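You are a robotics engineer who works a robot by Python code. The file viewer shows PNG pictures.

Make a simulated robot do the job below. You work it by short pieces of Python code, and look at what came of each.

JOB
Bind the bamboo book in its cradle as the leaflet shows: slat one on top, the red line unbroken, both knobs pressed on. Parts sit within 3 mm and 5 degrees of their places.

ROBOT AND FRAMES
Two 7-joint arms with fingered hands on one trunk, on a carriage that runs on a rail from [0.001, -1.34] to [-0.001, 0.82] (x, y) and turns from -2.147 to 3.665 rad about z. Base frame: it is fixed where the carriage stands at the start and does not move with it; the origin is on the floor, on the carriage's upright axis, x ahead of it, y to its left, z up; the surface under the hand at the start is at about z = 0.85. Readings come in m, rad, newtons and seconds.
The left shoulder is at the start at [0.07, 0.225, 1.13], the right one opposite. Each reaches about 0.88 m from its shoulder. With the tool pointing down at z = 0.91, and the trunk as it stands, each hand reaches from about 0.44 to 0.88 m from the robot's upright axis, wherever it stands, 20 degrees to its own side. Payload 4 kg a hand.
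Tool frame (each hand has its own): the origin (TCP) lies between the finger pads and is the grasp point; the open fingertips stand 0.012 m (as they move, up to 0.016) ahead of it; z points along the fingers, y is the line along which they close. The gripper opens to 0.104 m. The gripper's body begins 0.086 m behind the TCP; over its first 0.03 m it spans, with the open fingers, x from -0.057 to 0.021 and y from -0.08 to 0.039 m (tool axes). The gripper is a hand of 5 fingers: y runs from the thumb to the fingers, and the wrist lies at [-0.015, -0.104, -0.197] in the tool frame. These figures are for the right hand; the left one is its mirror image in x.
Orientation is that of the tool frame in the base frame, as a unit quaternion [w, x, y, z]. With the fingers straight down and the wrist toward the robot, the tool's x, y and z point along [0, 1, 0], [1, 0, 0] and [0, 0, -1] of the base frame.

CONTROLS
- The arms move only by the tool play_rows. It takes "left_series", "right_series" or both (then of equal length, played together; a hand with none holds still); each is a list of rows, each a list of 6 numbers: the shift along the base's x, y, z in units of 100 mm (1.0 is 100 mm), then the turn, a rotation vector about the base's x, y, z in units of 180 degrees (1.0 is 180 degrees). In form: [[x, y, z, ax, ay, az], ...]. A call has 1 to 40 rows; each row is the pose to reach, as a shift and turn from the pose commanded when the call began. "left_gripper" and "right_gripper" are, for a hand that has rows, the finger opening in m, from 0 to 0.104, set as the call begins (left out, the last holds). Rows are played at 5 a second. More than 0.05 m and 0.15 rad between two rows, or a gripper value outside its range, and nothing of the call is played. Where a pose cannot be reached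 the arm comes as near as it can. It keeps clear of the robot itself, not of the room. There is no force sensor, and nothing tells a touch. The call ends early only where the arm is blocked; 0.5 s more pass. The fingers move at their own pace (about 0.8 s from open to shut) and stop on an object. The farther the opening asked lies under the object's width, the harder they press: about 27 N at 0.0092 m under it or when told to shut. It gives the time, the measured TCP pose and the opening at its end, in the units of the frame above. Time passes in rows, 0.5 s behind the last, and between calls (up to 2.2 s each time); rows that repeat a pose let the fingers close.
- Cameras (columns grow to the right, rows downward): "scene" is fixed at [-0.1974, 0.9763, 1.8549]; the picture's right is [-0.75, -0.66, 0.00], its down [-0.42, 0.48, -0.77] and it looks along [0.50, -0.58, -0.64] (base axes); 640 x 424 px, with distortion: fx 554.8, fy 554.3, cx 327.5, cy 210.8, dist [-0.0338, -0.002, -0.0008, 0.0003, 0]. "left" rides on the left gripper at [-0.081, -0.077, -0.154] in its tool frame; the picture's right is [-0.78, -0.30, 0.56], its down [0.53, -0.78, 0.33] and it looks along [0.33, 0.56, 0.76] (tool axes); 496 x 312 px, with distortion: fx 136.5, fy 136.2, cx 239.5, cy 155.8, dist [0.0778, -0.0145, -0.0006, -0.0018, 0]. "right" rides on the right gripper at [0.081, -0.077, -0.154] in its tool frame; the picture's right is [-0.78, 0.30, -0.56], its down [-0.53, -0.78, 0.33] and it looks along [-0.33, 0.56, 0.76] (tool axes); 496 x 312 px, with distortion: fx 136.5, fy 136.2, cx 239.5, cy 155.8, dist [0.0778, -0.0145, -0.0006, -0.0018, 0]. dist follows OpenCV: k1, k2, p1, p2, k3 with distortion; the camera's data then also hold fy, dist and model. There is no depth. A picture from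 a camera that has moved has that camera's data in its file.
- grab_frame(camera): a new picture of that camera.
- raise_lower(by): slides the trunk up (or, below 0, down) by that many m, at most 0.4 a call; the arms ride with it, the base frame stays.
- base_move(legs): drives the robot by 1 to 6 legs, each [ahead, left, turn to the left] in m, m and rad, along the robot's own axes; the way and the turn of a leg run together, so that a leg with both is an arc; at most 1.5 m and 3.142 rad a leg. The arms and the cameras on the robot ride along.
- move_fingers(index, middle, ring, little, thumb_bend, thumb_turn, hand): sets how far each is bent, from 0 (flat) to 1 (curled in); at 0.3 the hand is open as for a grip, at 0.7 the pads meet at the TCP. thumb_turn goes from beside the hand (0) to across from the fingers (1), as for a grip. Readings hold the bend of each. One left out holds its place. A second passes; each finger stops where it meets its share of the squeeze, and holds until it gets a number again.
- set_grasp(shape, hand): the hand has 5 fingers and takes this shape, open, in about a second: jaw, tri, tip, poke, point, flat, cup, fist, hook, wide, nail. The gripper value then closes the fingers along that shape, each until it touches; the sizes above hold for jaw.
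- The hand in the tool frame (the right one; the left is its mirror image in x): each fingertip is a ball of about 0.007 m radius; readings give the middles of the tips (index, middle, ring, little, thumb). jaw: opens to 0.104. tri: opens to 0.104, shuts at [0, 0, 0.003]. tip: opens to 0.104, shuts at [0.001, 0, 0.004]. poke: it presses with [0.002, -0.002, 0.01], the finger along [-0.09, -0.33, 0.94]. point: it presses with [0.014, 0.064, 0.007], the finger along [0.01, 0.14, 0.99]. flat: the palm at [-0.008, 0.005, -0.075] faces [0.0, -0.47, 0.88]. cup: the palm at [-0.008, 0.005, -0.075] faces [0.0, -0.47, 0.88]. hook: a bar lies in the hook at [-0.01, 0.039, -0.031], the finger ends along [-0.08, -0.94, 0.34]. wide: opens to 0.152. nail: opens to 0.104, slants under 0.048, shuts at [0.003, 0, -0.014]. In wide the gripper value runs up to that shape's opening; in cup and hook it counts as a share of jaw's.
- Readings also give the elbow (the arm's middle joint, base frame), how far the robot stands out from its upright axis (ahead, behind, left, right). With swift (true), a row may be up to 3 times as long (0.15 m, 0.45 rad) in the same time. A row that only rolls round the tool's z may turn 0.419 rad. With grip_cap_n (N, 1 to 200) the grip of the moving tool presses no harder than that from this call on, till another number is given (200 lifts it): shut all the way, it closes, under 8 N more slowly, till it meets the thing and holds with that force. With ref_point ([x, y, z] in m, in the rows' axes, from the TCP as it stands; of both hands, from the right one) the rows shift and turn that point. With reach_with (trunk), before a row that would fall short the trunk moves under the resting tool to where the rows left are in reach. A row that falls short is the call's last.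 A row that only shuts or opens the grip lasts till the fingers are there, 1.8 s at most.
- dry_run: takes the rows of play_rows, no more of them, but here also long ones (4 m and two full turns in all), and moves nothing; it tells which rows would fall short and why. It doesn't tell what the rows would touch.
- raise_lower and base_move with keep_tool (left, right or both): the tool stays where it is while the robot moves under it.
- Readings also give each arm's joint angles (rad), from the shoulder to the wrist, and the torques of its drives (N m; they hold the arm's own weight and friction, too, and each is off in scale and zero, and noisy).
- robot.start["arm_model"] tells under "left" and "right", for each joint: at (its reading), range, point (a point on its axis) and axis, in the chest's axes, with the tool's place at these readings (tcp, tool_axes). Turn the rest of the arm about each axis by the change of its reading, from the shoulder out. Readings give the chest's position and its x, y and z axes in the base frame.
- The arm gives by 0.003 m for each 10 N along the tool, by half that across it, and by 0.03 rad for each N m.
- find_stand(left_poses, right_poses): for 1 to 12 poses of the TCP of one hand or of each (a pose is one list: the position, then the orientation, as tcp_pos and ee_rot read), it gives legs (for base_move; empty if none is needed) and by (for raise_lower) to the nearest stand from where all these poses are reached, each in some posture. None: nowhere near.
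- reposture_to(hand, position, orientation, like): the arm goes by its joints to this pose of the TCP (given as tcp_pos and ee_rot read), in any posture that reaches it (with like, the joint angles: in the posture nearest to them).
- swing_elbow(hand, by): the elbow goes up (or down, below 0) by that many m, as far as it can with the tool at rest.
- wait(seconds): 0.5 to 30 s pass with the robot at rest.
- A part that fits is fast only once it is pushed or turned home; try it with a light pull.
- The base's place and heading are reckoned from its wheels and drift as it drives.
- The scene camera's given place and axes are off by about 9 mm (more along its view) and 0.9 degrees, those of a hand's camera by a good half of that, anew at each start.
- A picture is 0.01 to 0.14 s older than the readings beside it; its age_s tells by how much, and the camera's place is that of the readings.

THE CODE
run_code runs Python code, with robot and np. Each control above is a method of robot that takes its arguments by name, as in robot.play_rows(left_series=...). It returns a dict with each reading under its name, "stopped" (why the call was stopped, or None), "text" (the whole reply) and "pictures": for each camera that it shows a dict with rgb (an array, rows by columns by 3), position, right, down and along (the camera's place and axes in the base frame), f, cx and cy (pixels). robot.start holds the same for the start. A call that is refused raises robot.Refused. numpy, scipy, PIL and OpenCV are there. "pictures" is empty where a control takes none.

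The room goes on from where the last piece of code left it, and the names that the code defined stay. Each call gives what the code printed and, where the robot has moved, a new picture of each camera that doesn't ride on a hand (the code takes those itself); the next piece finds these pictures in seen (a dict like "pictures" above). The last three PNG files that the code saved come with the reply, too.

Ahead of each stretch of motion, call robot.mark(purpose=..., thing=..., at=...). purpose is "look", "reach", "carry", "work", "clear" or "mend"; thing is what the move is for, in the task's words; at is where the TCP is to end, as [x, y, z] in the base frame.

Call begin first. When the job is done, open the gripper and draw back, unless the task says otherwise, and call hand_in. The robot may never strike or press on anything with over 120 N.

Request:
begin()

```text
The code runs in /workdir/runs/start0.
t: 0.0
left_tcp_pos: [0.4559, 0.4263, 1.137]
left_ee_rot: [0.0, 0.707, 0.707, 0.0]
left_gripper_width: 0.1037
left_shape: jaw
left_bend: [0.3, 0.3, 0.3, 0.3, 0.3, 0.97]
left_fingertips: [[-0.0058, 0.058, 0.0033], [0.0113, 0.0598, 0.0046], [0.0287, 0.06, 0.0003], [0.043, 0.0569, -0.0196], [0.0, -0.0587, 0.0011]]
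left_joint angles: [1.035, 1.279, -0.216, 1.927, 1.377, -1.834, 0.417]
left_joint torques: [8.42, 7.05, 5.79, -0.32, -0.17, 0.59, 0.01]
left_elbow: [0.1706, 0.5512, 1.0949]
right_tcp_pos: [0.6289, -0.0433, 1.2137]
right_ee_rot: [0.0, 0.707, 0.708, 0.0]
right_gripper_width: 0.1037
right_shape: jaw
right_bend: [0.3, 0.3, 0.3, 0.3, 0.3, 0.97]
right_fingertips: [[0.0061, 0.0583, 0.003], [-0.0111, 0.0594, 0.0043], [-0.0283, 0.0587, -0.0001], [-0.0428, 0.0567, -0.0195], [0.0004, -0.0592, 0.0021]]
right_joint angles: [1.92, 0.265, -1.227, 1.243, -1.929, 1.716, -2.243]
right_joint torques: [19.01, 0.51, 6.67, -0.47, -0.49, -1.02, 0.14]
right_elbow: [0.3817, -0.2957, 1.248]
trunk travel left (down, up): [-0.625, 0.315]
robot x, y, heading: [-0.0014, 0.0003, 0.002]
stands out: [0.707, 0.228, 1.041, 1.56]
chest position: [-0.0006, -0.0009, 1.1307]
chest axes: [[1.0, 0.0, 0.0], [0.0, 1.0, 0.0], [0.0, 0.0, 1.0]]
at 0 s; pictures: scene
```

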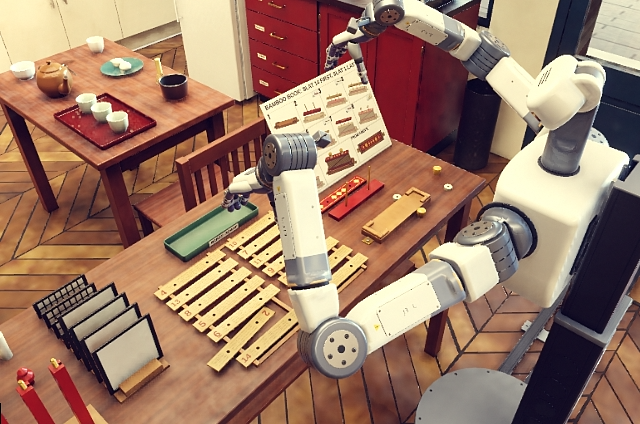

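```python
from PIL import Image
import cv2, os
print(robot.start.keys())
print(robot.start["arm_model"])
def save(p,name,scale=2):
    im=Image.fromarray(p['rgb']); im=im.resize((im.width*scale,im.height*scale),Image.LANCZOS); im.save(name)
P={}
for c in ['scene','left','right']:
    r=robot.grab_frame(camera=c)
    P[c]=r['pictures'][c]
    print(c,{k:v for k,v in P[c].items() if k!='rgb'})
    save(P[c],f'{c}0.png',3)
print(os.getcwd(), os.listdir('.'))
```

```text
dict_keys(['stopped', 'text', 't', 'left_tcp_pos', 'left_ee_rot', 'left_gripper_width', 'left_shape', 'left_bend', 'left_fingertips', 'left_joint angles', 'left_joint torques', 'left_elbow', 'right_tcp_pos', 'right_ee_rot', 'right_gripper_width', 'right_shape', 'right_bend', 'right_fingertips', 'right_joint angles', 'right_joint torques', 'right_elbow', 'trunk travel left (down, up)', 'robot x, y, heading', 'stands out', 'chest position', 'chest axes', 'pictures', 'arm_model'])
{'left': {'at': [1.03446, 1.2802, -0.21694, 1.92632, 1.37654, -1.83399, 0.41766], 'range': [[-1.15192, 2.96706], [-0.40143, 2.56563], [-2.56563, 2.56563], [0.03491, 2.51327], [-2.86234, 2.86234], [-2.00713, 2.00713], [-3.00197, 3.00197]], 'point': [[0.07, 0.155, 0.0], [0.07, 0.225, 0.0], [0.0951, 0.3227, -0.0149], [0.1673, 0.5495, -0.0351], [0.2327, 0.527, 0.0429], [0.352, 0.4418, 0.2038], [0.3852, 0.4418, 0.1598]], 'axis': [[0.0, -1.0, 0.0], [0.511, 0.0, 0.8596], [-0.2463, -0.9581, 0.1464], [0.6942, -0.2799, -0.6632], [-0.5483, 0.3913, -0.7391], [-0.3236, -0.9142, -0.2439], [-0.6019, 0.0, 0.7986]], 'slides': [False, False, False, False, False, False, False], 'tcp': [0.4565, 0.4268, 0.0065], 'tool_axes': [[-0.0003, 1.0, -0.0002], [1.0, 0.0003, 0.0001], [0.0001, -0.0002, -1.0]]}, 'right': {'at': [1.92004, 0.26564, -1.22697, 1.24198, -1.92894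, 1.71653, -2.24188], 'range': [[-1.15192, 2.96706], [-0.40143, 2.56563], [-2.56563, 2.56563], [0.03491, 2.51327], [-2.86234, 2.86234], [-2.00713, 2.00713], [-3.00197, 3.00197]], 'point': [[0.07, -0.155, 0.0], [0.07, -0.225, 0.0], [0.1625, -0.2518, 0.0337], [0.3806, -0.2961, 0.1203], [0.4383, -0.2276, 0.1737], [0.5261, -0.0589, 0.2796], [0.5592, -0.0589, 0.2356]], 'axis': [[0.0, -1.0, 0.0], [0.3422, 0.0, -0.9396], [0.9067, -0.2625, 0.3302], [-0.4053, -0.3252, 0.8544], [0.4034, 0.775, 0.4864], [-0.6262, 0.6214, -0.4708], [0.6015, 0.0009, -0.7989]], 'slides': [False, False, False, False, False, False, False], 'tcp': [0.6304, -0.0438, 0.0823], 'tool_axes': [[-0.001, 1.0, 0.0003], [1.0, 0.001, -0.0004], [-0.0004, 0.0003, -1.0]]}}
scene {'position': array([-0.1974,  0.9763,  1.8549]), 'right': array([-0.7519, -0.6593,  0.    ]), 'down': array([-0.4243,  0.4839, -0.7654]), 'along': array([ 0.5046, -0.5755, -0.6436]), 'f': 554.8, 'cx': 327.5, 'cy': 210.8, 'fy': 554.3, 'dist': array([-0.0338, -0.002 , -0.0008,  0.0003,  0.    ]), 'model': 'radial', 'age_s': 0.124}
left {'position': array([0.3789, 0.3464, 1.2895]), 'right': array([-0.2971, -0.7764, -0.5557]), 'down': array([-0.7772,  0.5347, -0.3317]), 'along': array([ 0.5547,  0.3334, -0.7624]), 'f': 136.5, 'cx': 239.5, 'cy': 155.8, 'fy': 136.2, 'dist': array([ 0.0778, -0.0145, -0.0006, -0.0018,  0.    ]), 'model': 'radial', 'age_s': 0.11}
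right {'position': array([0.5547, 0.0389, 1.3664]), 'right': array([ 0.2965, -0.776 ,  0.5567]), 'down': array([-0.7756, -0.5357, -0.3338]), 'along': array([ 0.5573, -0.3327, -0.7608]), 'f': 136.5, 'cx': 239.5, 'cy': 155.8, 'fy': 136.2, 'dist': array([ 0.0778, -0.0145, -0.0006, -0.0018,  0.    ]), 'model': 'radial', 'age_s': 0.105}
/workdir/runs/start0 ['now.json', '.link', 'left0.png', '.new', '.mark', '.shown', 'right0.png', 'scene0.png', 'printed.txt', 'pics']
at 0 s; pictures: scene0.png, left0.png, right0.png
```

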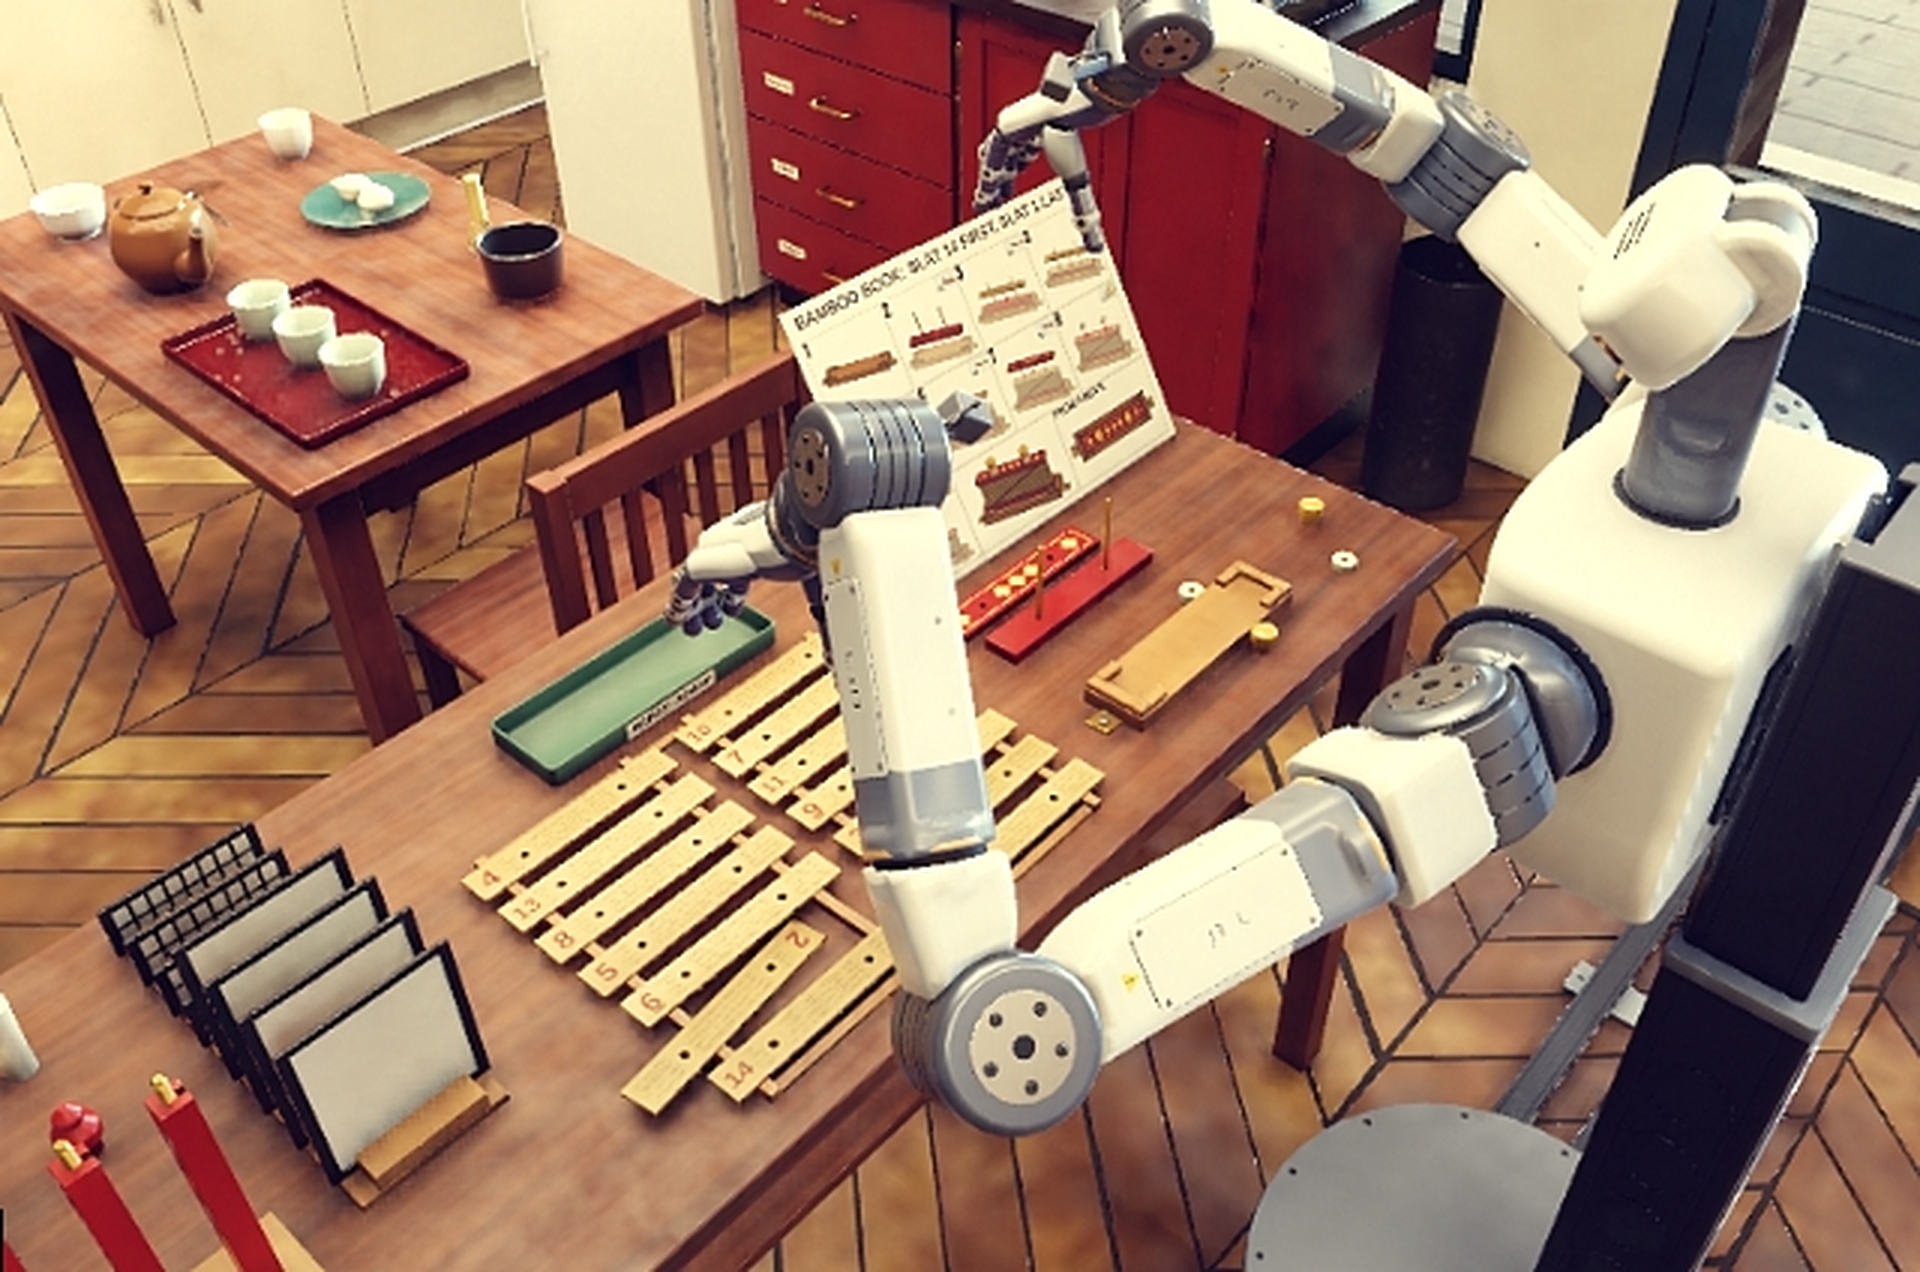

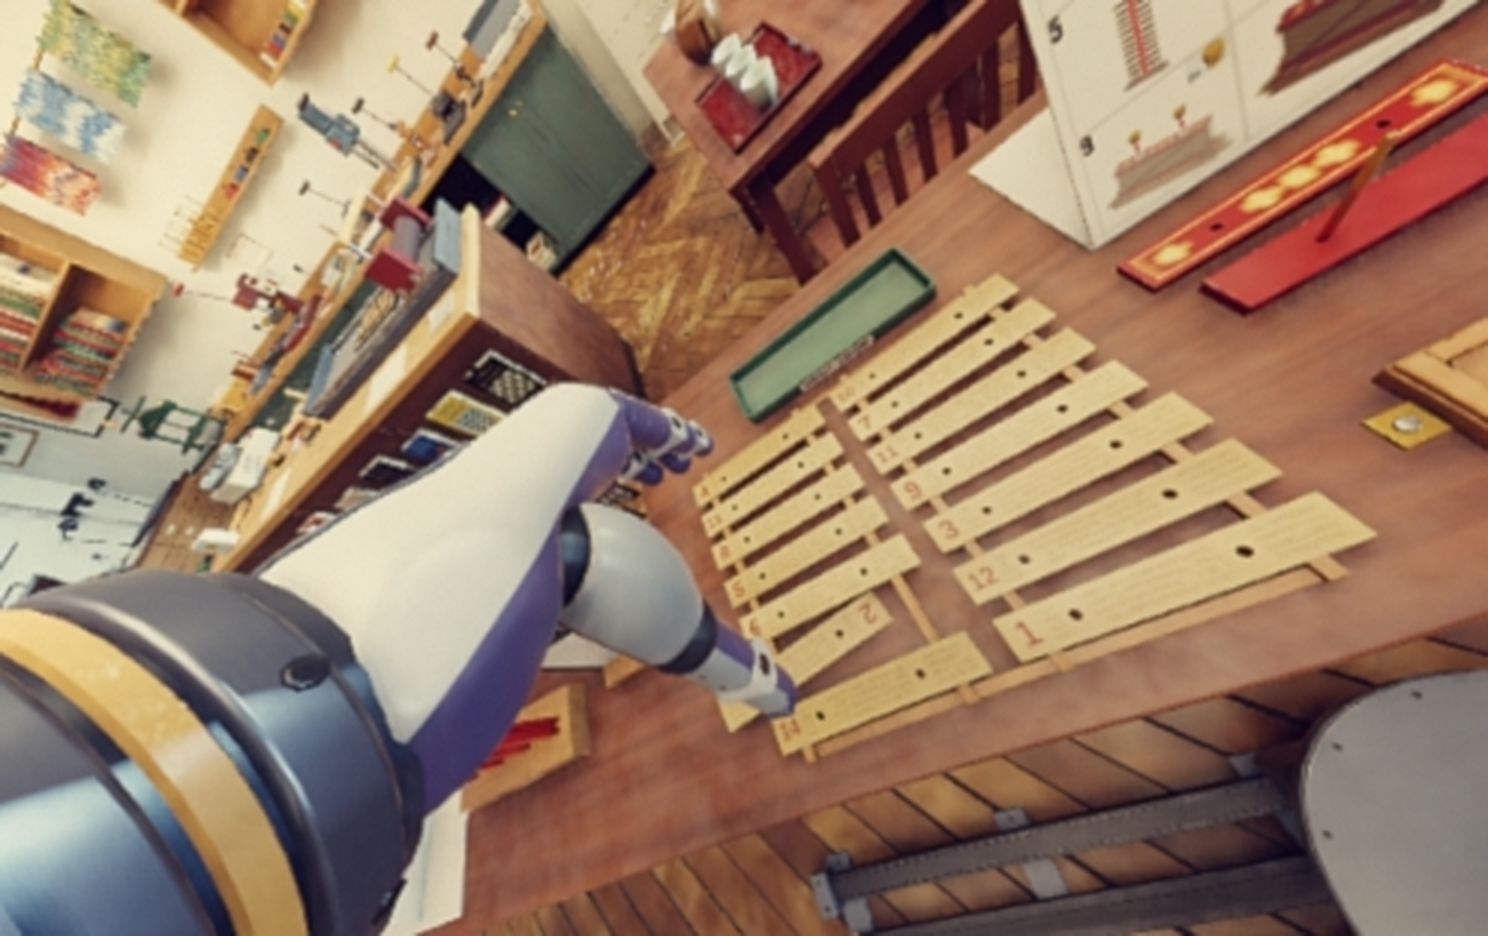

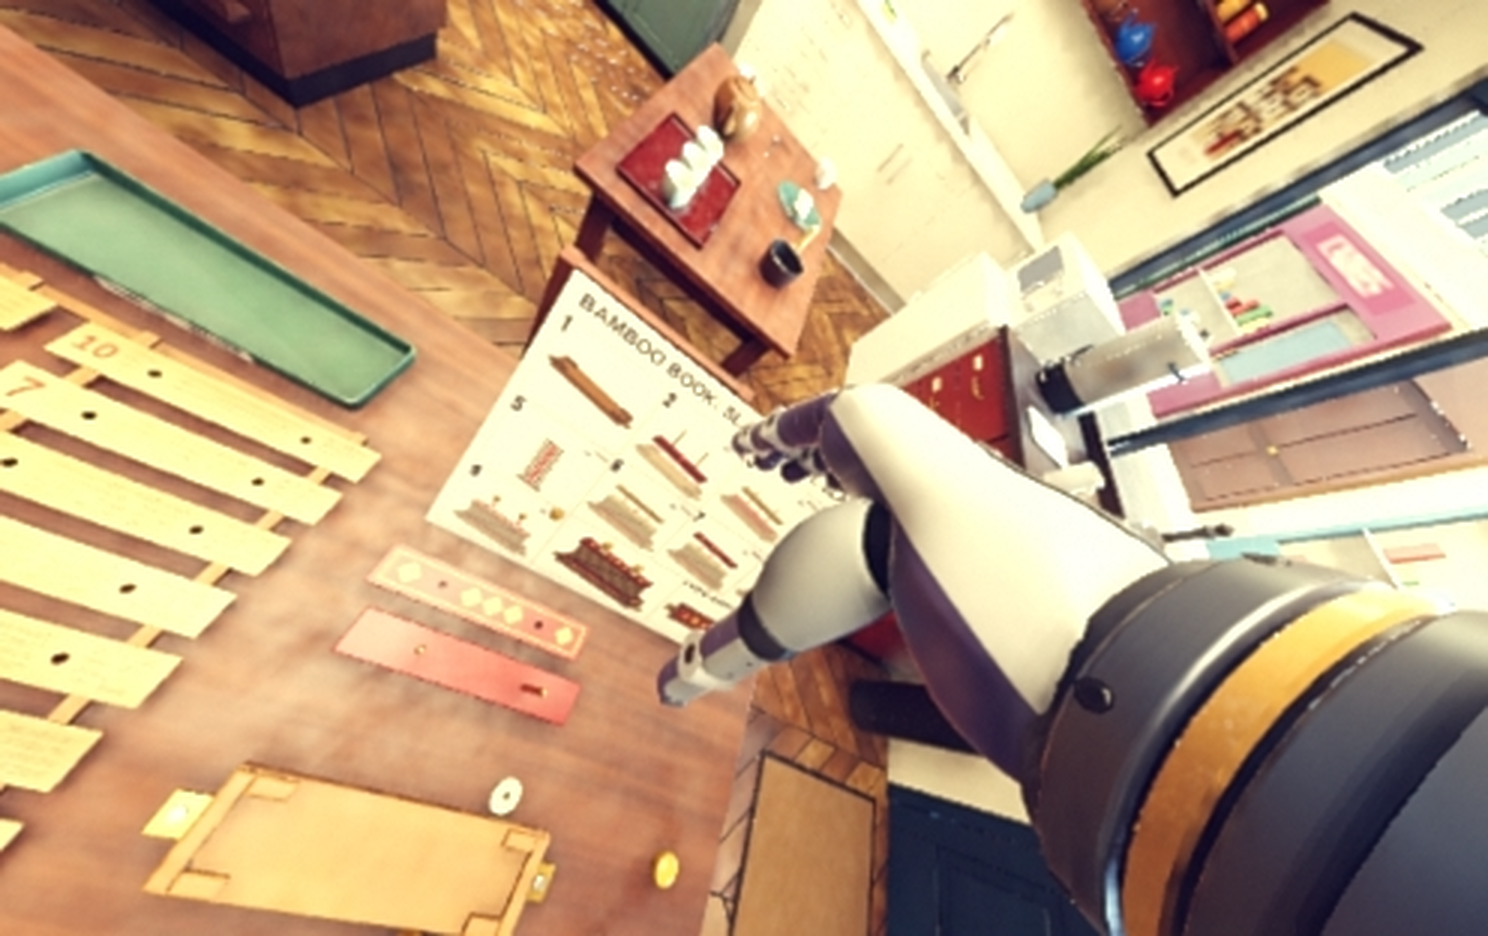

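```python
def crop(p,box,name,scale=6):
    im=Image.fromarray(p['rgb'] if isinstance(p,dict) else p).crop(box); im=im.resize((im.width*scale,im.height*scale),Image.BICUBIC); im.save(name)
crop(P['scene'],(250,50,410,210),'a.png',8)
crop(P['right'],(130,80,270,220),'b.png',8)
crop(P['scene'],(300,140,490,260),'c.png',8)
print(os.listdir('pics'))
```

```text
['001_scene.png', '004_right.png', '004_right.json', '000_scene.png', '000_left.json', '000_left.png', '003_left.json', '002_scene.png', '000_scene.json', '000_right.png', '002_scene.json', '003_left.png', '001_scene.json', '000_right.json']
at 0 s; pictures: a.png, b.png, c.png
```

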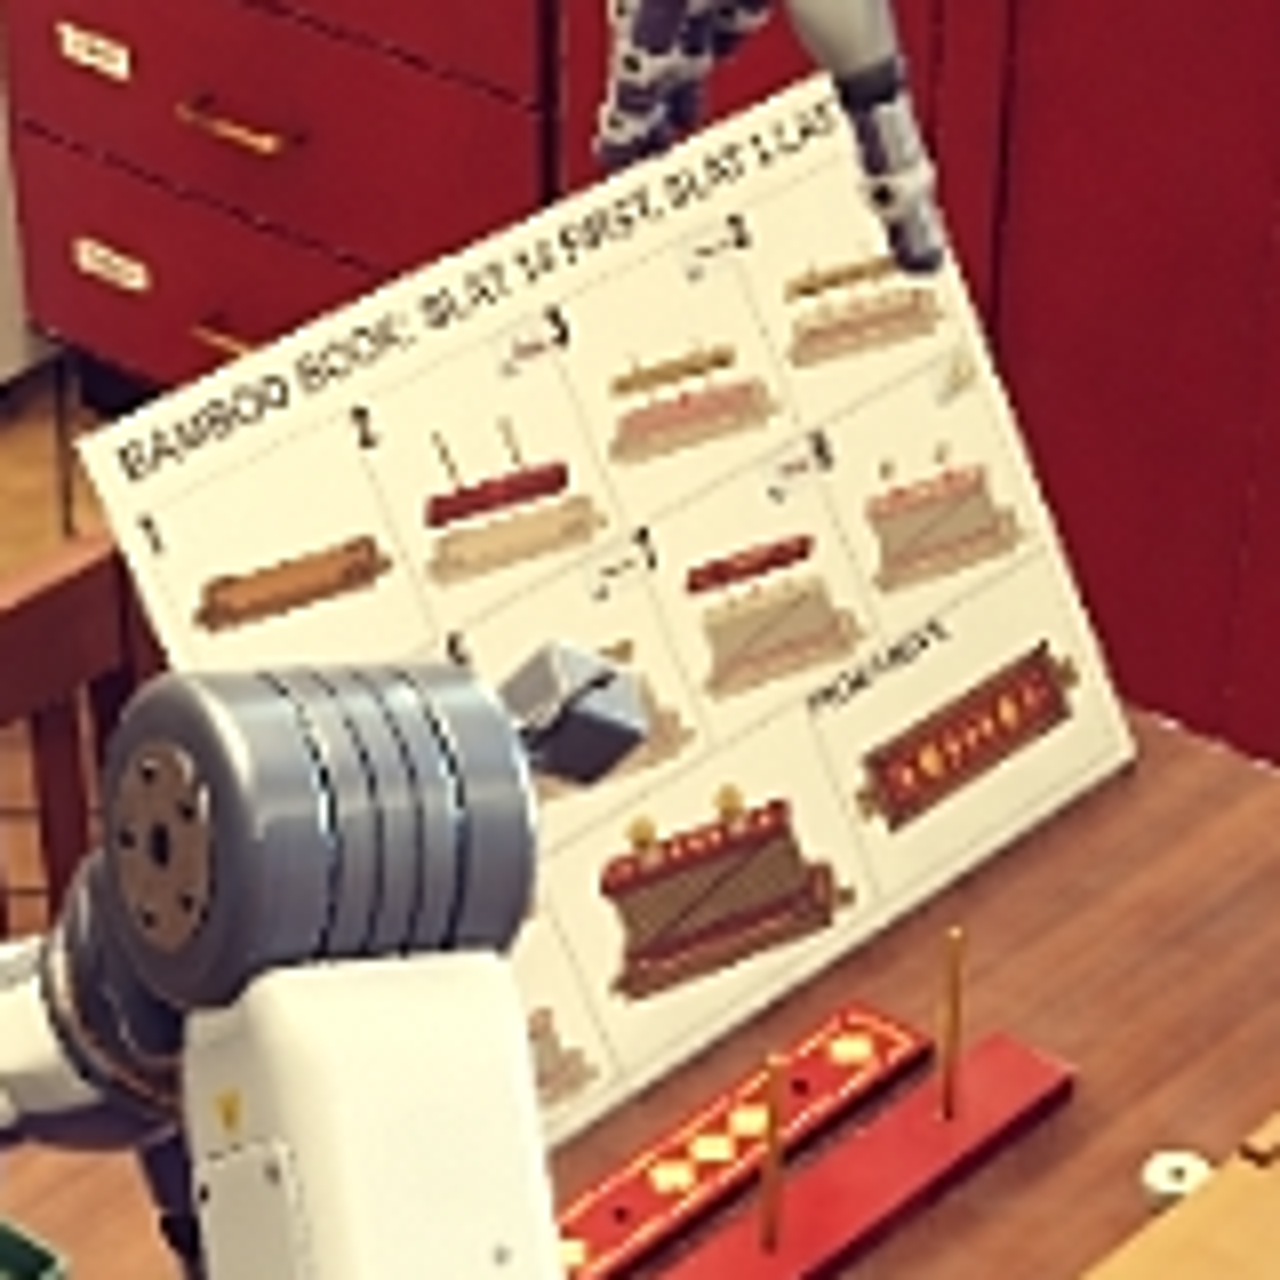

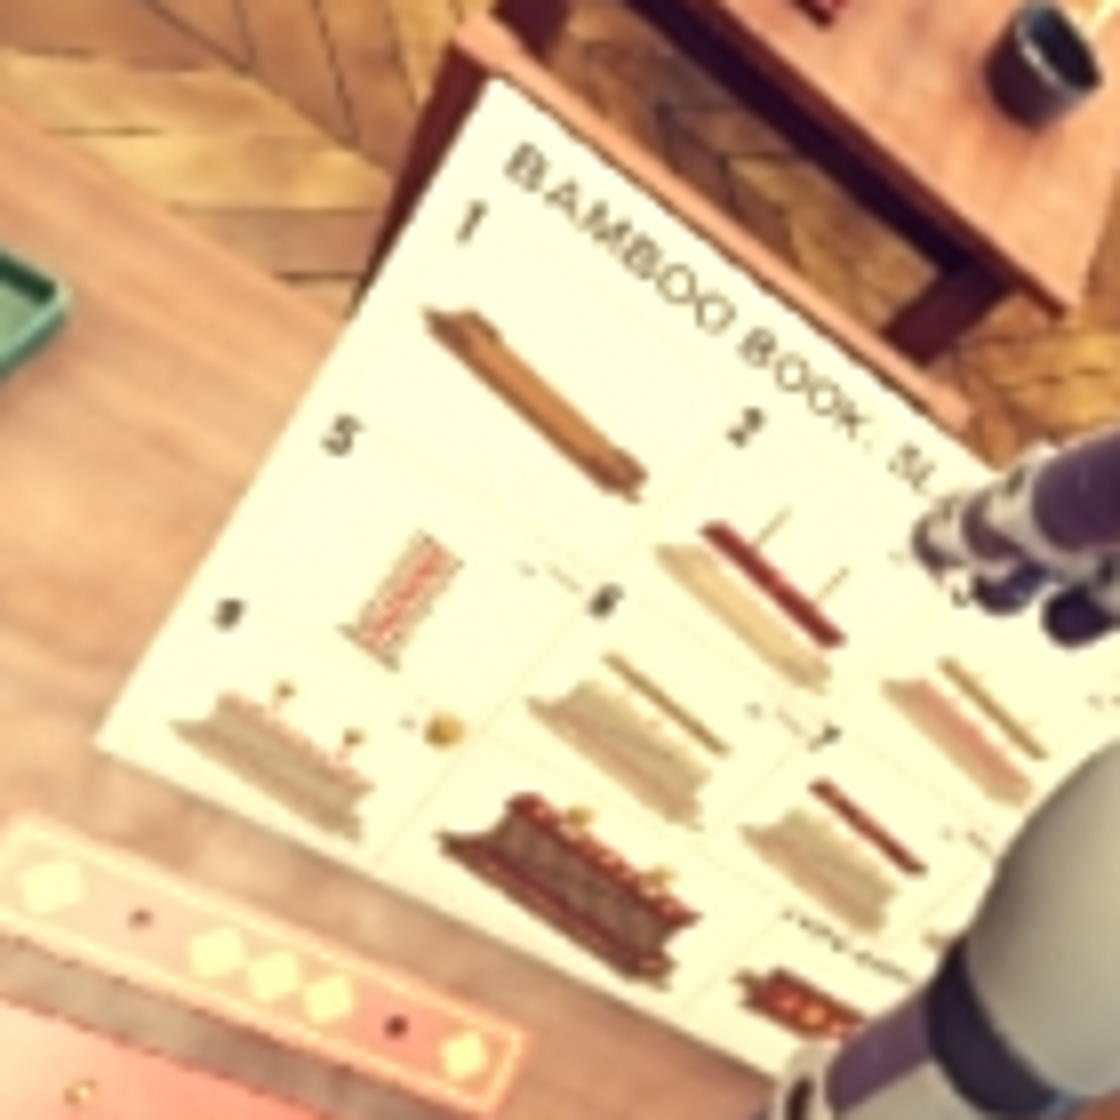

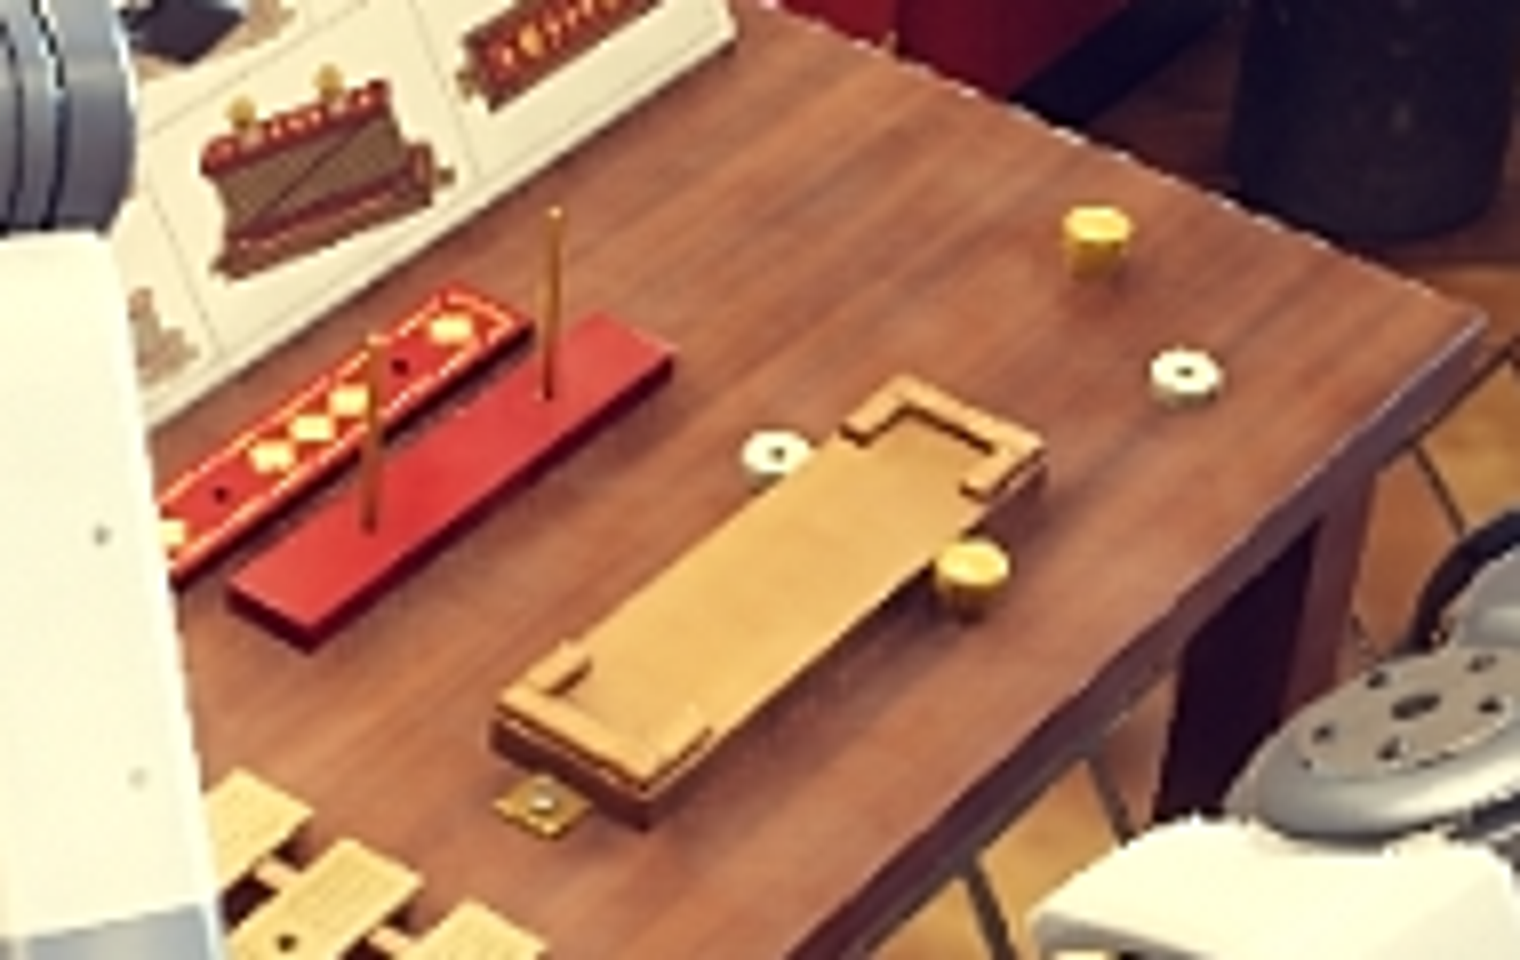

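```python
from scipy.spatial.transform import Rotation as Rot
from PIL import ImageDraw
def camRt(p):
    R=np.array([p['right'],p['down'],p['along']],float)
    U,_,Vt=np.linalg.svd(R); R=U@Vt
    return R,np.array(p['position'],float)
def Kd(p):
    return np.array([[p['f'],0,p['cx']],[0,p['fy'],p['cy']],[0,0,1.]]),np.array(p['dist'],float)
def proj(p,X):
    R,c=camRt(p); X=np.asarray(X,float); Y=(X-c)@R.T
    x=Y[...,0]/Y[...,2]; y=Y[...,1]/Y[...,2]
    k1,k2,p1,p2,k3=p['dist']; r2=x*x+y*y; d=1+k1*r2+k2*r2*r2+k3*r2**3
    xd=x*d+2*p1*x*y+p2*(r2+2*x*x); yd=y*d+p1*(r2+2*y*y)+2*p2*x*y
    u=p['f']*xd+p['cx']; v=p['fy']*yd+p['cy']
    bad=(Y[...,2]<=0)|(r2>5.0)
    u=np.where(bad,-1e4,u); v=np.where(bad,-1e4,v)
    return np.stack([u,v],-1)
def ray(p,uv):
    K,D=Kd(p); R,c=camRt(p)
    n=cv2.undistortPointsIter(np.array(uv,float).reshape(-1,1,2),K,D,None,None,(3,100,1e-10)).reshape(-1,2)
    d=np.c_[n,np.ones(len(n))]@R
    return c,d/np.linalg.norm(d,axis=1,keepdims=True)
def onz(p,uv,z):
    c,d=ray(p,uv); t=(z-c[2])/d[:,2]; return c+d*t[:,None]
def tri(obs):
    A=np.zeros((3,3));b=np.zeros(3)
    for p,uv in obs:
        c,d=ray(p,uv); d=d[0]; M=np.eye(3)-np.outer(d,d); A+=M;b+=M@c
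    X=np.linalg.solve(A,b)
    return X,[np.round(proj(p,X)-np.array(uv),2) for p,uv in obs]
def ortho(p,z,xr,yr,res=0.0005,name=None,grid=0.05):
    # picture: up = +x, left = +y
    xs=np.arange(xr[1],xr[0],-res); ys=np.arange(yr[1],yr[0],-res)
    X,Y=np.meshgrid(xs,ys,indexing='ij')
    uv=proj(p,np.stack([X,Y,np.full_like(X,z)],-1)).astype(np.float32)
    im=cv2.remap(p['rgb'],uv[...,0],uv[...,1],cv2.INTER_CUBIC)
    if name:
        I=Image.fromarray(im); d=ImageDraw.Draw(I)
        if grid:
            for x in np.arange(np.ceil(xr[0]/grid)*grid,xr[1],grid):
                r=(xr[1]-x)/res; d.line([(0,r),(12,r)],fill=(0,255,255)); d.text((14,r-5),f'{x:.3f}',fill=(0,255,255))
                for y in np.arange(np.ceil(yr[0]/grid)*grid,yr[1],grid):
                    c=(yr[1]-y)/res; d.line([(c-3,r),(c+3,r)],fill=(0,0,255)); d.line([(c,r-3),(c,r+3)],fill=(0,0,255))
            for y in np.arange(np.ceil(yr[0]/grid)*grid,yr[1],grid):
                c=(yr[1]-y)/res; d.line([(c,0),(c,12)],fill=(0,255,255)); d.text((c-12,14),f'{y:.3f}',fill=(0,255,255))
        I.save(name)
    return im
for c in P: ortho(P[c],0.86,(0.25,0.95),(-0.5,0.65),0.0007,f'o_{c}.png')
```

```text
at 0 s; pictures: o_scene.png, o_left.png, o_right.png
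```

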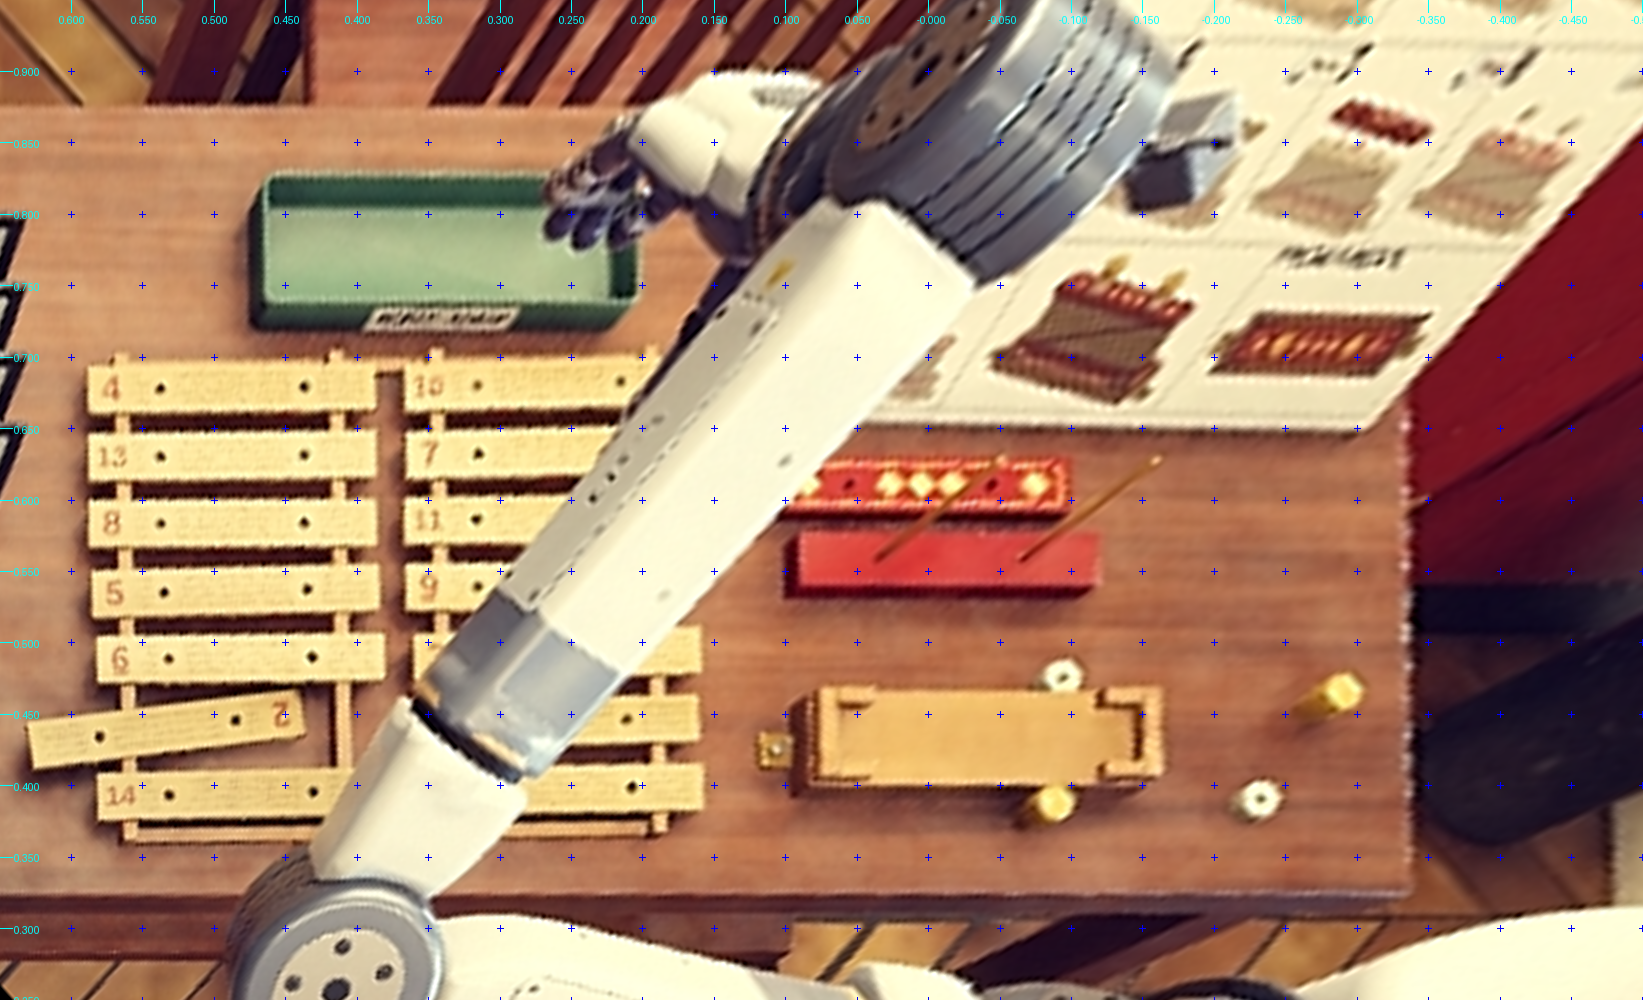

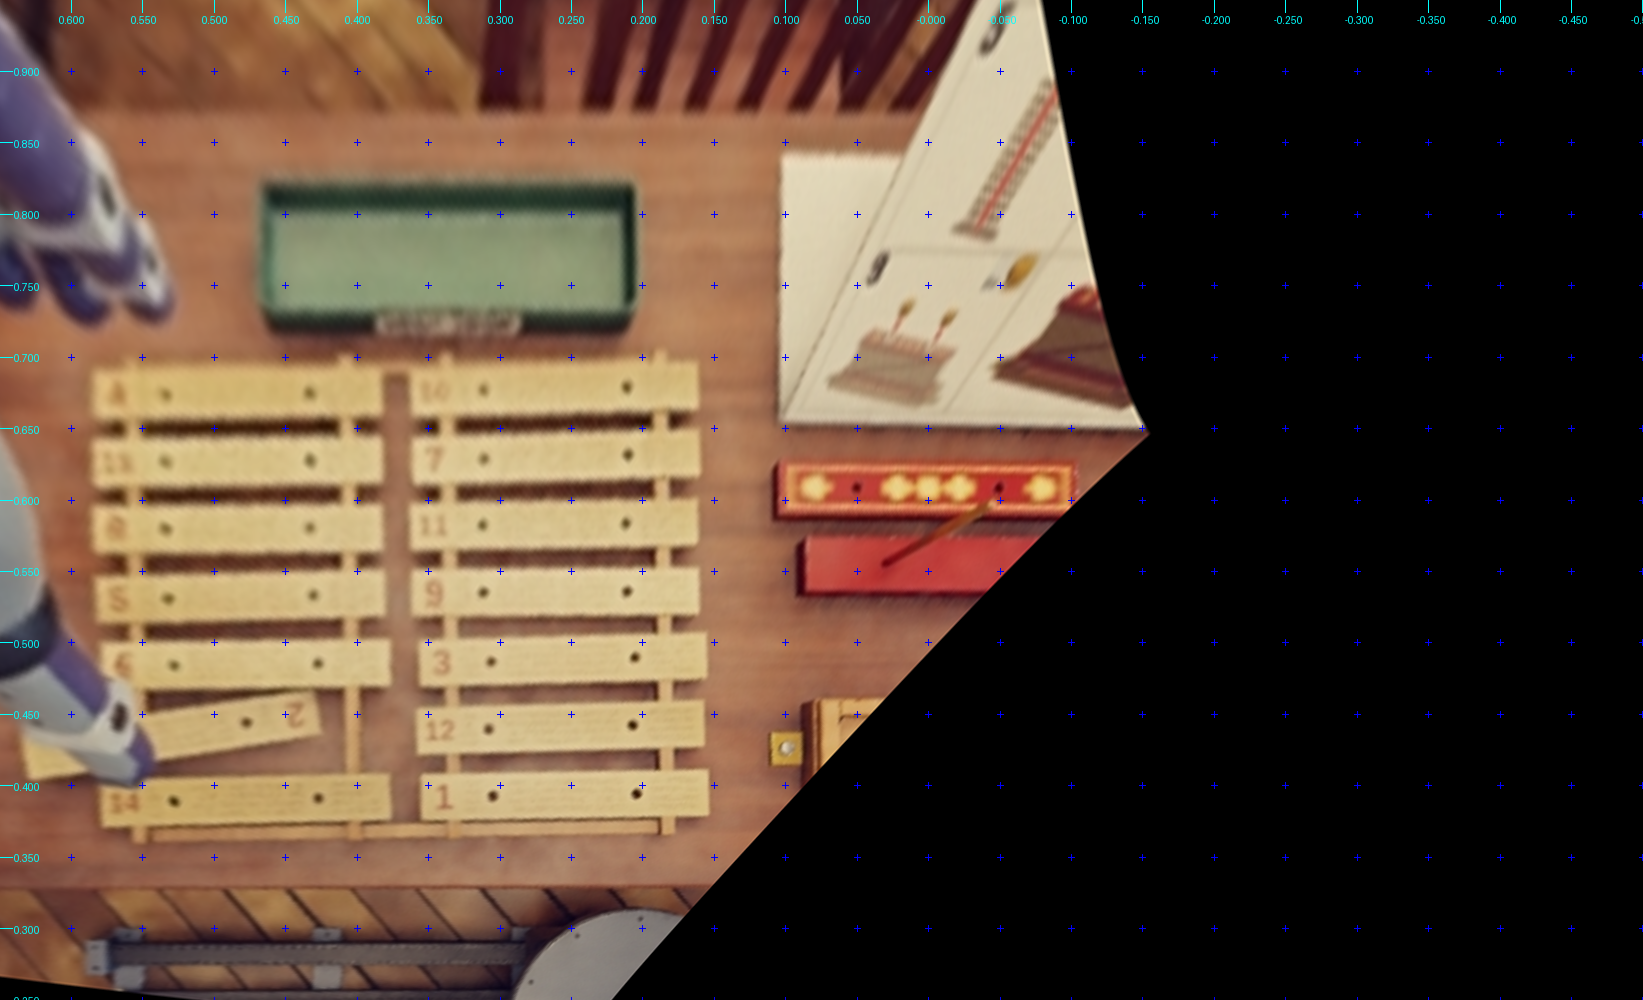

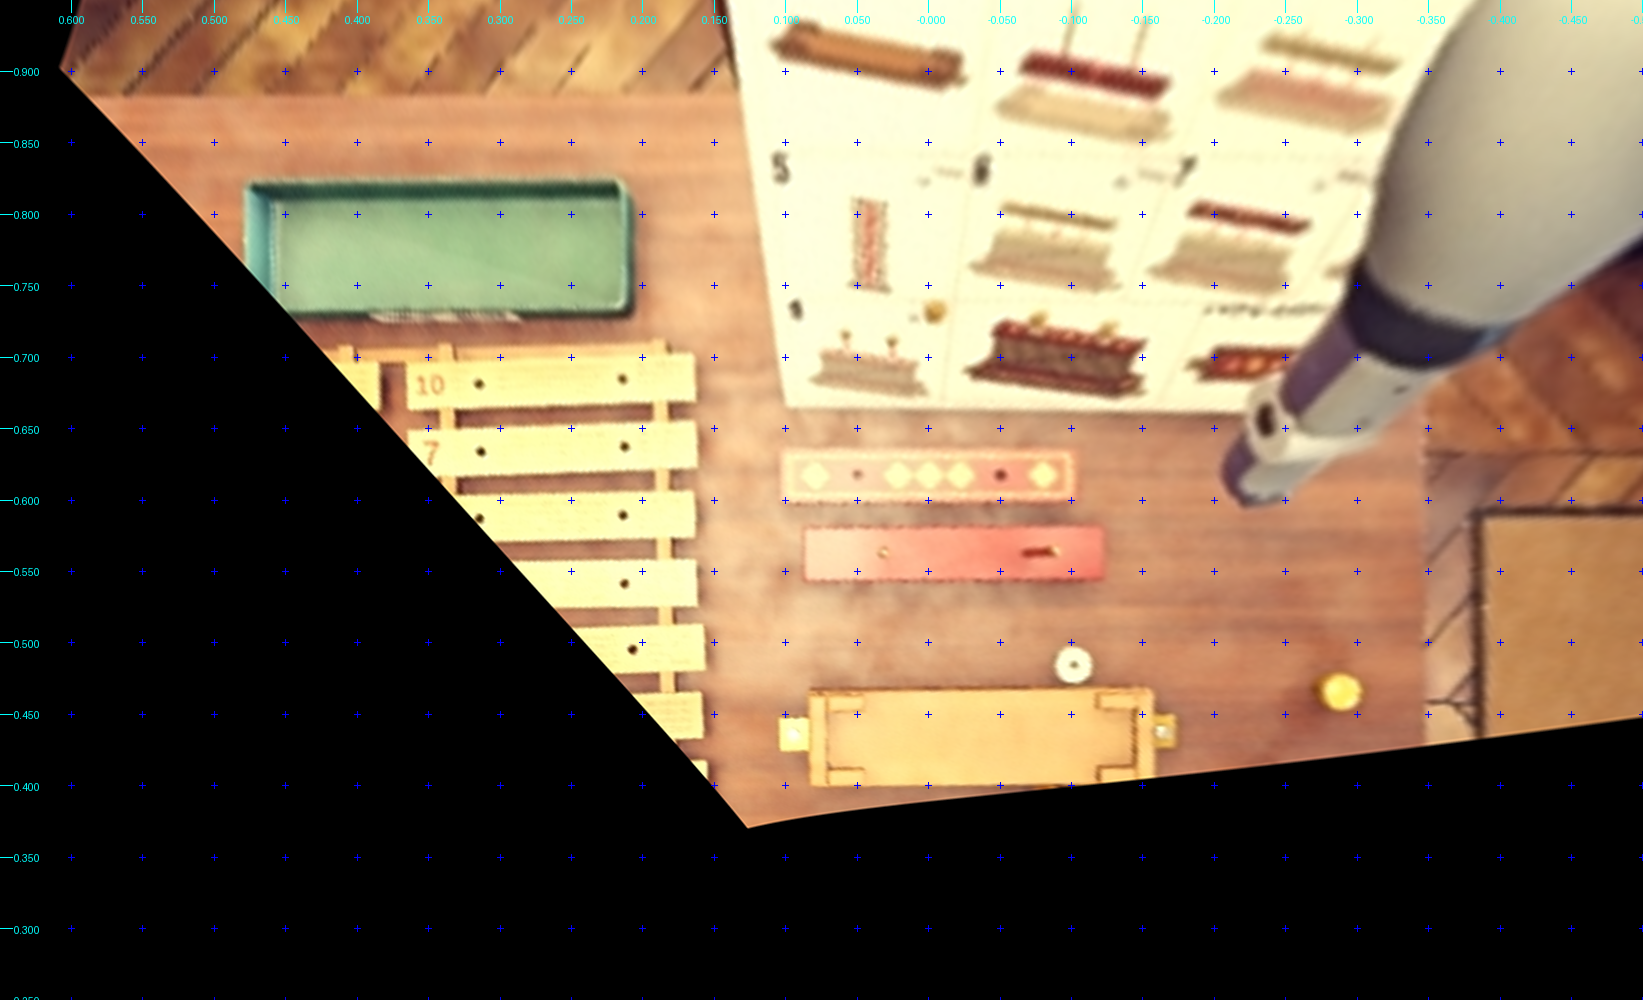

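```python
from scipy.optimize import least_squares
def blob(p,uv,rad=3.5,ch=None,dark=True,it=4):
    im=p['rgb'].astype(float); g=im.mean(2) if ch is None else im[...,ch]
    g=(g/255.)**2.2
    u,v=uv
    for _ in range(it):
        R=int(rad+3); u0,v0=int(round(u)),int(round(v))
        if u0-R<0 or v0-R<0 or u0+R+1>g.shape[1] or v0+R+1>g.shape[0]: return None
        V,U=np.mgrid[v0-R:v0+R+1,u0-R:u0+R+1]; G=g[v0-R:v0+R+1,u0-R:u0+R+1]
        r=np.hypot(U-u,V-v); bg=np.median(G[(r>rad-0.5)&(r<rad+1.0)])
        w=(bg-G) if dark else (G-bg); w=np.clip(w-0.15*w[r<rad].max(),0,None)*np.clip(rad-r+0.5,0,1)
        if w.sum()<=0: return None
        u,v=(w*U).sum()/w.sum(),(w*V).sum()/w.sum()
    return np.array([u,v])
def o2w(c,r): return np.array([0.95-r*0.0007,0.65-c*0.0007,0.86])
H={'scene':{'4a':(160,388),'4b':(304,386),'13a':(160,456),'13b':(304,455),'8a':(160,523),'8b':(304,522),'5a':(164,592),'5b':(307,589),'6a':(168,658),'6b':(312,657),'2a':(99,736),'2b':(236,720),'14a':(169,795),'14b':(313,792),'10a':(477,385),'10b':(621,381),'7a':(478,453),'11a':(476,519),'9a':(477,587),'12b':(627,719),'1b':(631,787),'Fa':(850,484),'Fb':(992,484),'W1':(1063,677),'W2':(1261,798)},
'left':{'4a':(165,394),'4b':(310,393),'13a':(165,461),'13b':(310,461),'8a':(165,528),'8b':(310,528),'5a':(168,598),'5b':(313,595),'6a':(174,665),'6b':(318,663),'2b':(246,722),'14a':(174,801),'14b':(318,798),'10a':(484,390),'10b':(627,387),'7a':(484,458),'7b':(628,454),'11a':(482,524),'11b':(626,523),'9a':(483,592),'9b':(627,591),'3a':(491,661),'3b':(635,657),'12a':(488,729),'12b':(632,725),'1a':(492,796),'1b':(636,793),'Fa':(857,487),'Fb':(999,487)},
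'right':{'10a':(479,383),'10b':(622,379),'7a':(481,451),'7b':(625,447),'11b':(623,515),'9b':(624,583),'3b':(632,649),'Fa':(857,474),'Fb':(1000,475),'W1':(1074,664)}}
obs0={}
for c in H:
    for k,cr in H[c].items():
        uv=proj(P[c],o2w(*cr)); b=blob(P[c],uv,2.6,ch=0 if k[0]=='F' else 1)
        if b is not None and np.linalg.norm(b-uv)<1.5: obs0.setdefault(k,{})[c]=b
        else: print('fail',c,k,uv,b)
for k,o in obs0.items():
    if len(o)>1:
        X,res=tri([(P[c],uv) for c,uv in o.items()]); print(k,np.round(X,4),list(o),res)
```

```text
fail scene W1 [396.74412357 196.12497683] [395.85028402 198.85937732]
fail scene W2 [447.70910013 185.90754438] [447.70218224 183.47739603]
4a [0.6781 0.5369 0.8567] ['scene', 'left'] [array([0.58, 0.56]), array([-0.33, -0.34])]
4b [0.6806 0.4348 0.8556] ['scene', 'left'] [array([0.64, 0.58]), array([-0.41, -0.39])]
13a [0.6312 0.5366 0.8565] ['scene', 'left'] [array([0.6, 0.5]), array([-0.35, -0.33])]
13b [0.633  0.4348 0.8554] ['scene', 'left'] [array([0.73, 0.54]), array([-0.48, -0.4 ])]
8a [0.5832 0.5366 0.8573] ['scene', 'left'] [array([0.74, 0.52]), array([-0.43, -0.38])]
8b [0.5846 0.4351 0.856 ] ['scene', 'left'] [array([0.72, 0.44]), array([-0.49, -0.37])]
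5a [0.5338 0.5345 0.8585] ['scene', 'left'] [array([0.85, 0.49]), array([-0.51, -0.43])]
5b [0.5372 0.4329 0.8568] ['scene', 'left'] [array([1.01, 0.48]), array([-0.73, -0.49])]
6a [0.4872 0.5308 0.8583] ['scene', 'left'] [array([1.11, 0.51]), array([-0.7 , -0.56])]
6b [0.4889 0.4296 0.8578] ['scene', 'left'] [array([1.18, 0.41]), array([-0.92, -0.56])]
2b [0.4475 0.4814 0.8538] ['scene', 'left'] [array([1.07, 0.34]), array([-0.78, -0.55])]
14a [0.3915 0.5304 0.8593] ['scene', 'left'] [array([1.2 , 0.32]), array([-0.86, -0.69])]
14b [0.3938 0.4293 0.8597] ['scene', 'left'] [array([1.28, 0.18]), array([-1.21, -0.72])]
10a [0.6809 0.314  0.8584] ['scene', 'left', 'right'] [array([ 0.57, -0.08]), array([-0.97,  0.02]), array([0.58, 0.72])]
10b [0.6837 0.2133 0.8583] ['scene', 'left', 'right'] [array([ 0.56, -0.06]), array([-1.35, -0.03]), array([0.24, 0.83])]
7a [0.6332 0.3132 0.8576] ['scene', 'left', 'right'] [array([0.55, 0.06]), array([-1.04, -0.21]), array([0.36, 0.83])]
11a [0.5872 0.3131 0.8558] ['scene', 'left'] [array([0.93, 0.41]), array([-0.81, -0.41])]
9a [0.5389 0.3133 0.8572] ['scene', 'left'] [array([1.05, 0.31]), array([-1.  , -0.41])]
12b [0.4444 0.21   0.861 ] ['scene', 'left'] [array([ 1.13, -0.21]), array([-2.08, -0.16])]
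1b [0.3959 0.2078 0.863 ] ['scene', 'left'] [array([ 0.98, -0.3 ]), array([-2.2 , -0.19])]
Fa [0.6159 0.0485 0.8532] ['scene', 'left', 'right'] [array([ 0.32, -0.19]), array([-2.69,  0.21]), array([-0.09,  1.21])]
Fb [ 0.6159 -0.0525  0.8529] ['scene', 'left', 'right'] [array([ 0.6 , -0.18]), array([-3.37,  0.44]), array([-0.12,  0.93])]
7b [0.6354 0.2115 0.8592] ['left', 'right'] [array([-1.03, -0.3 ]), array([-0.06,  1.12])]
11b [0.5873 0.213  0.8588] ['left', 'right'] [array([-1.18, -0.34]), array([-0.16,  1.25])]
9b [0.5392 0.2122 0.8583] ['left', 'right'] [array([-1.31, -0.38]), array([-0.3 ,  1.36])]
3b [0.4928 0.2066 0.8584] ['left', 'right'] [array([-1.55, -0.46]), array([-0.48,  1.55])]
at 0 s; pictures: none, as the robot has not moved
```

```python
TL,r1=tri([(P['scene'],(259.3,104.5)),(P['right'],(191.8,89.3))])
BL,r2=tri([(P['left'],(364,82.3)),(P['right'],(142,172.5))])
print(TL,r1,BL,r2)
BR=onz(P['scene'],(391.5,144.5),0.853)[0]; print(BR)
def planeview(p,O,ex,ey,w,h,res,name=None):
    a=np.arange(0,w,res); b=np.arange(0,h,res); A,B=np.meshgrid(a,b)
    X=O+A[...,None]*ex+B[...,None]*ey
    uv=proj(p,X).astype(np.float32); im=cv2.remap(p['rgb'],uv[...,0],uv[...,1],cv2.INTER_CUBIC)
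    if name: Image.fromarray(im).save(name)
    return im
ex=np.array([-0.01,-1,0.]); ey=(BL-TL); ey-=ex*(ey@ex); Lh=np.linalg.norm(ey); ey/=Lh
print(Lh)
for c in P: planeview(P[c],TL-0.01*ex-0.01*ey,ex,ey,0.44,Lh+0.02,0.0003,f'l_{c}.png')
```

```text
[0.8181353  0.09815224 1.11274918] [array([-0.18, -0.24]), array([-0.13,  0.34])] [0.66672564 0.09772611 0.84851349] [array([-1.15, -0.17]), array([-0.06,  0.87])]
[ 0.65313079 -0.31149598  0.853     ]
0.3045353933269771
at 0 s; pictures: l_scene.png, l_left.png, l_right.png
```

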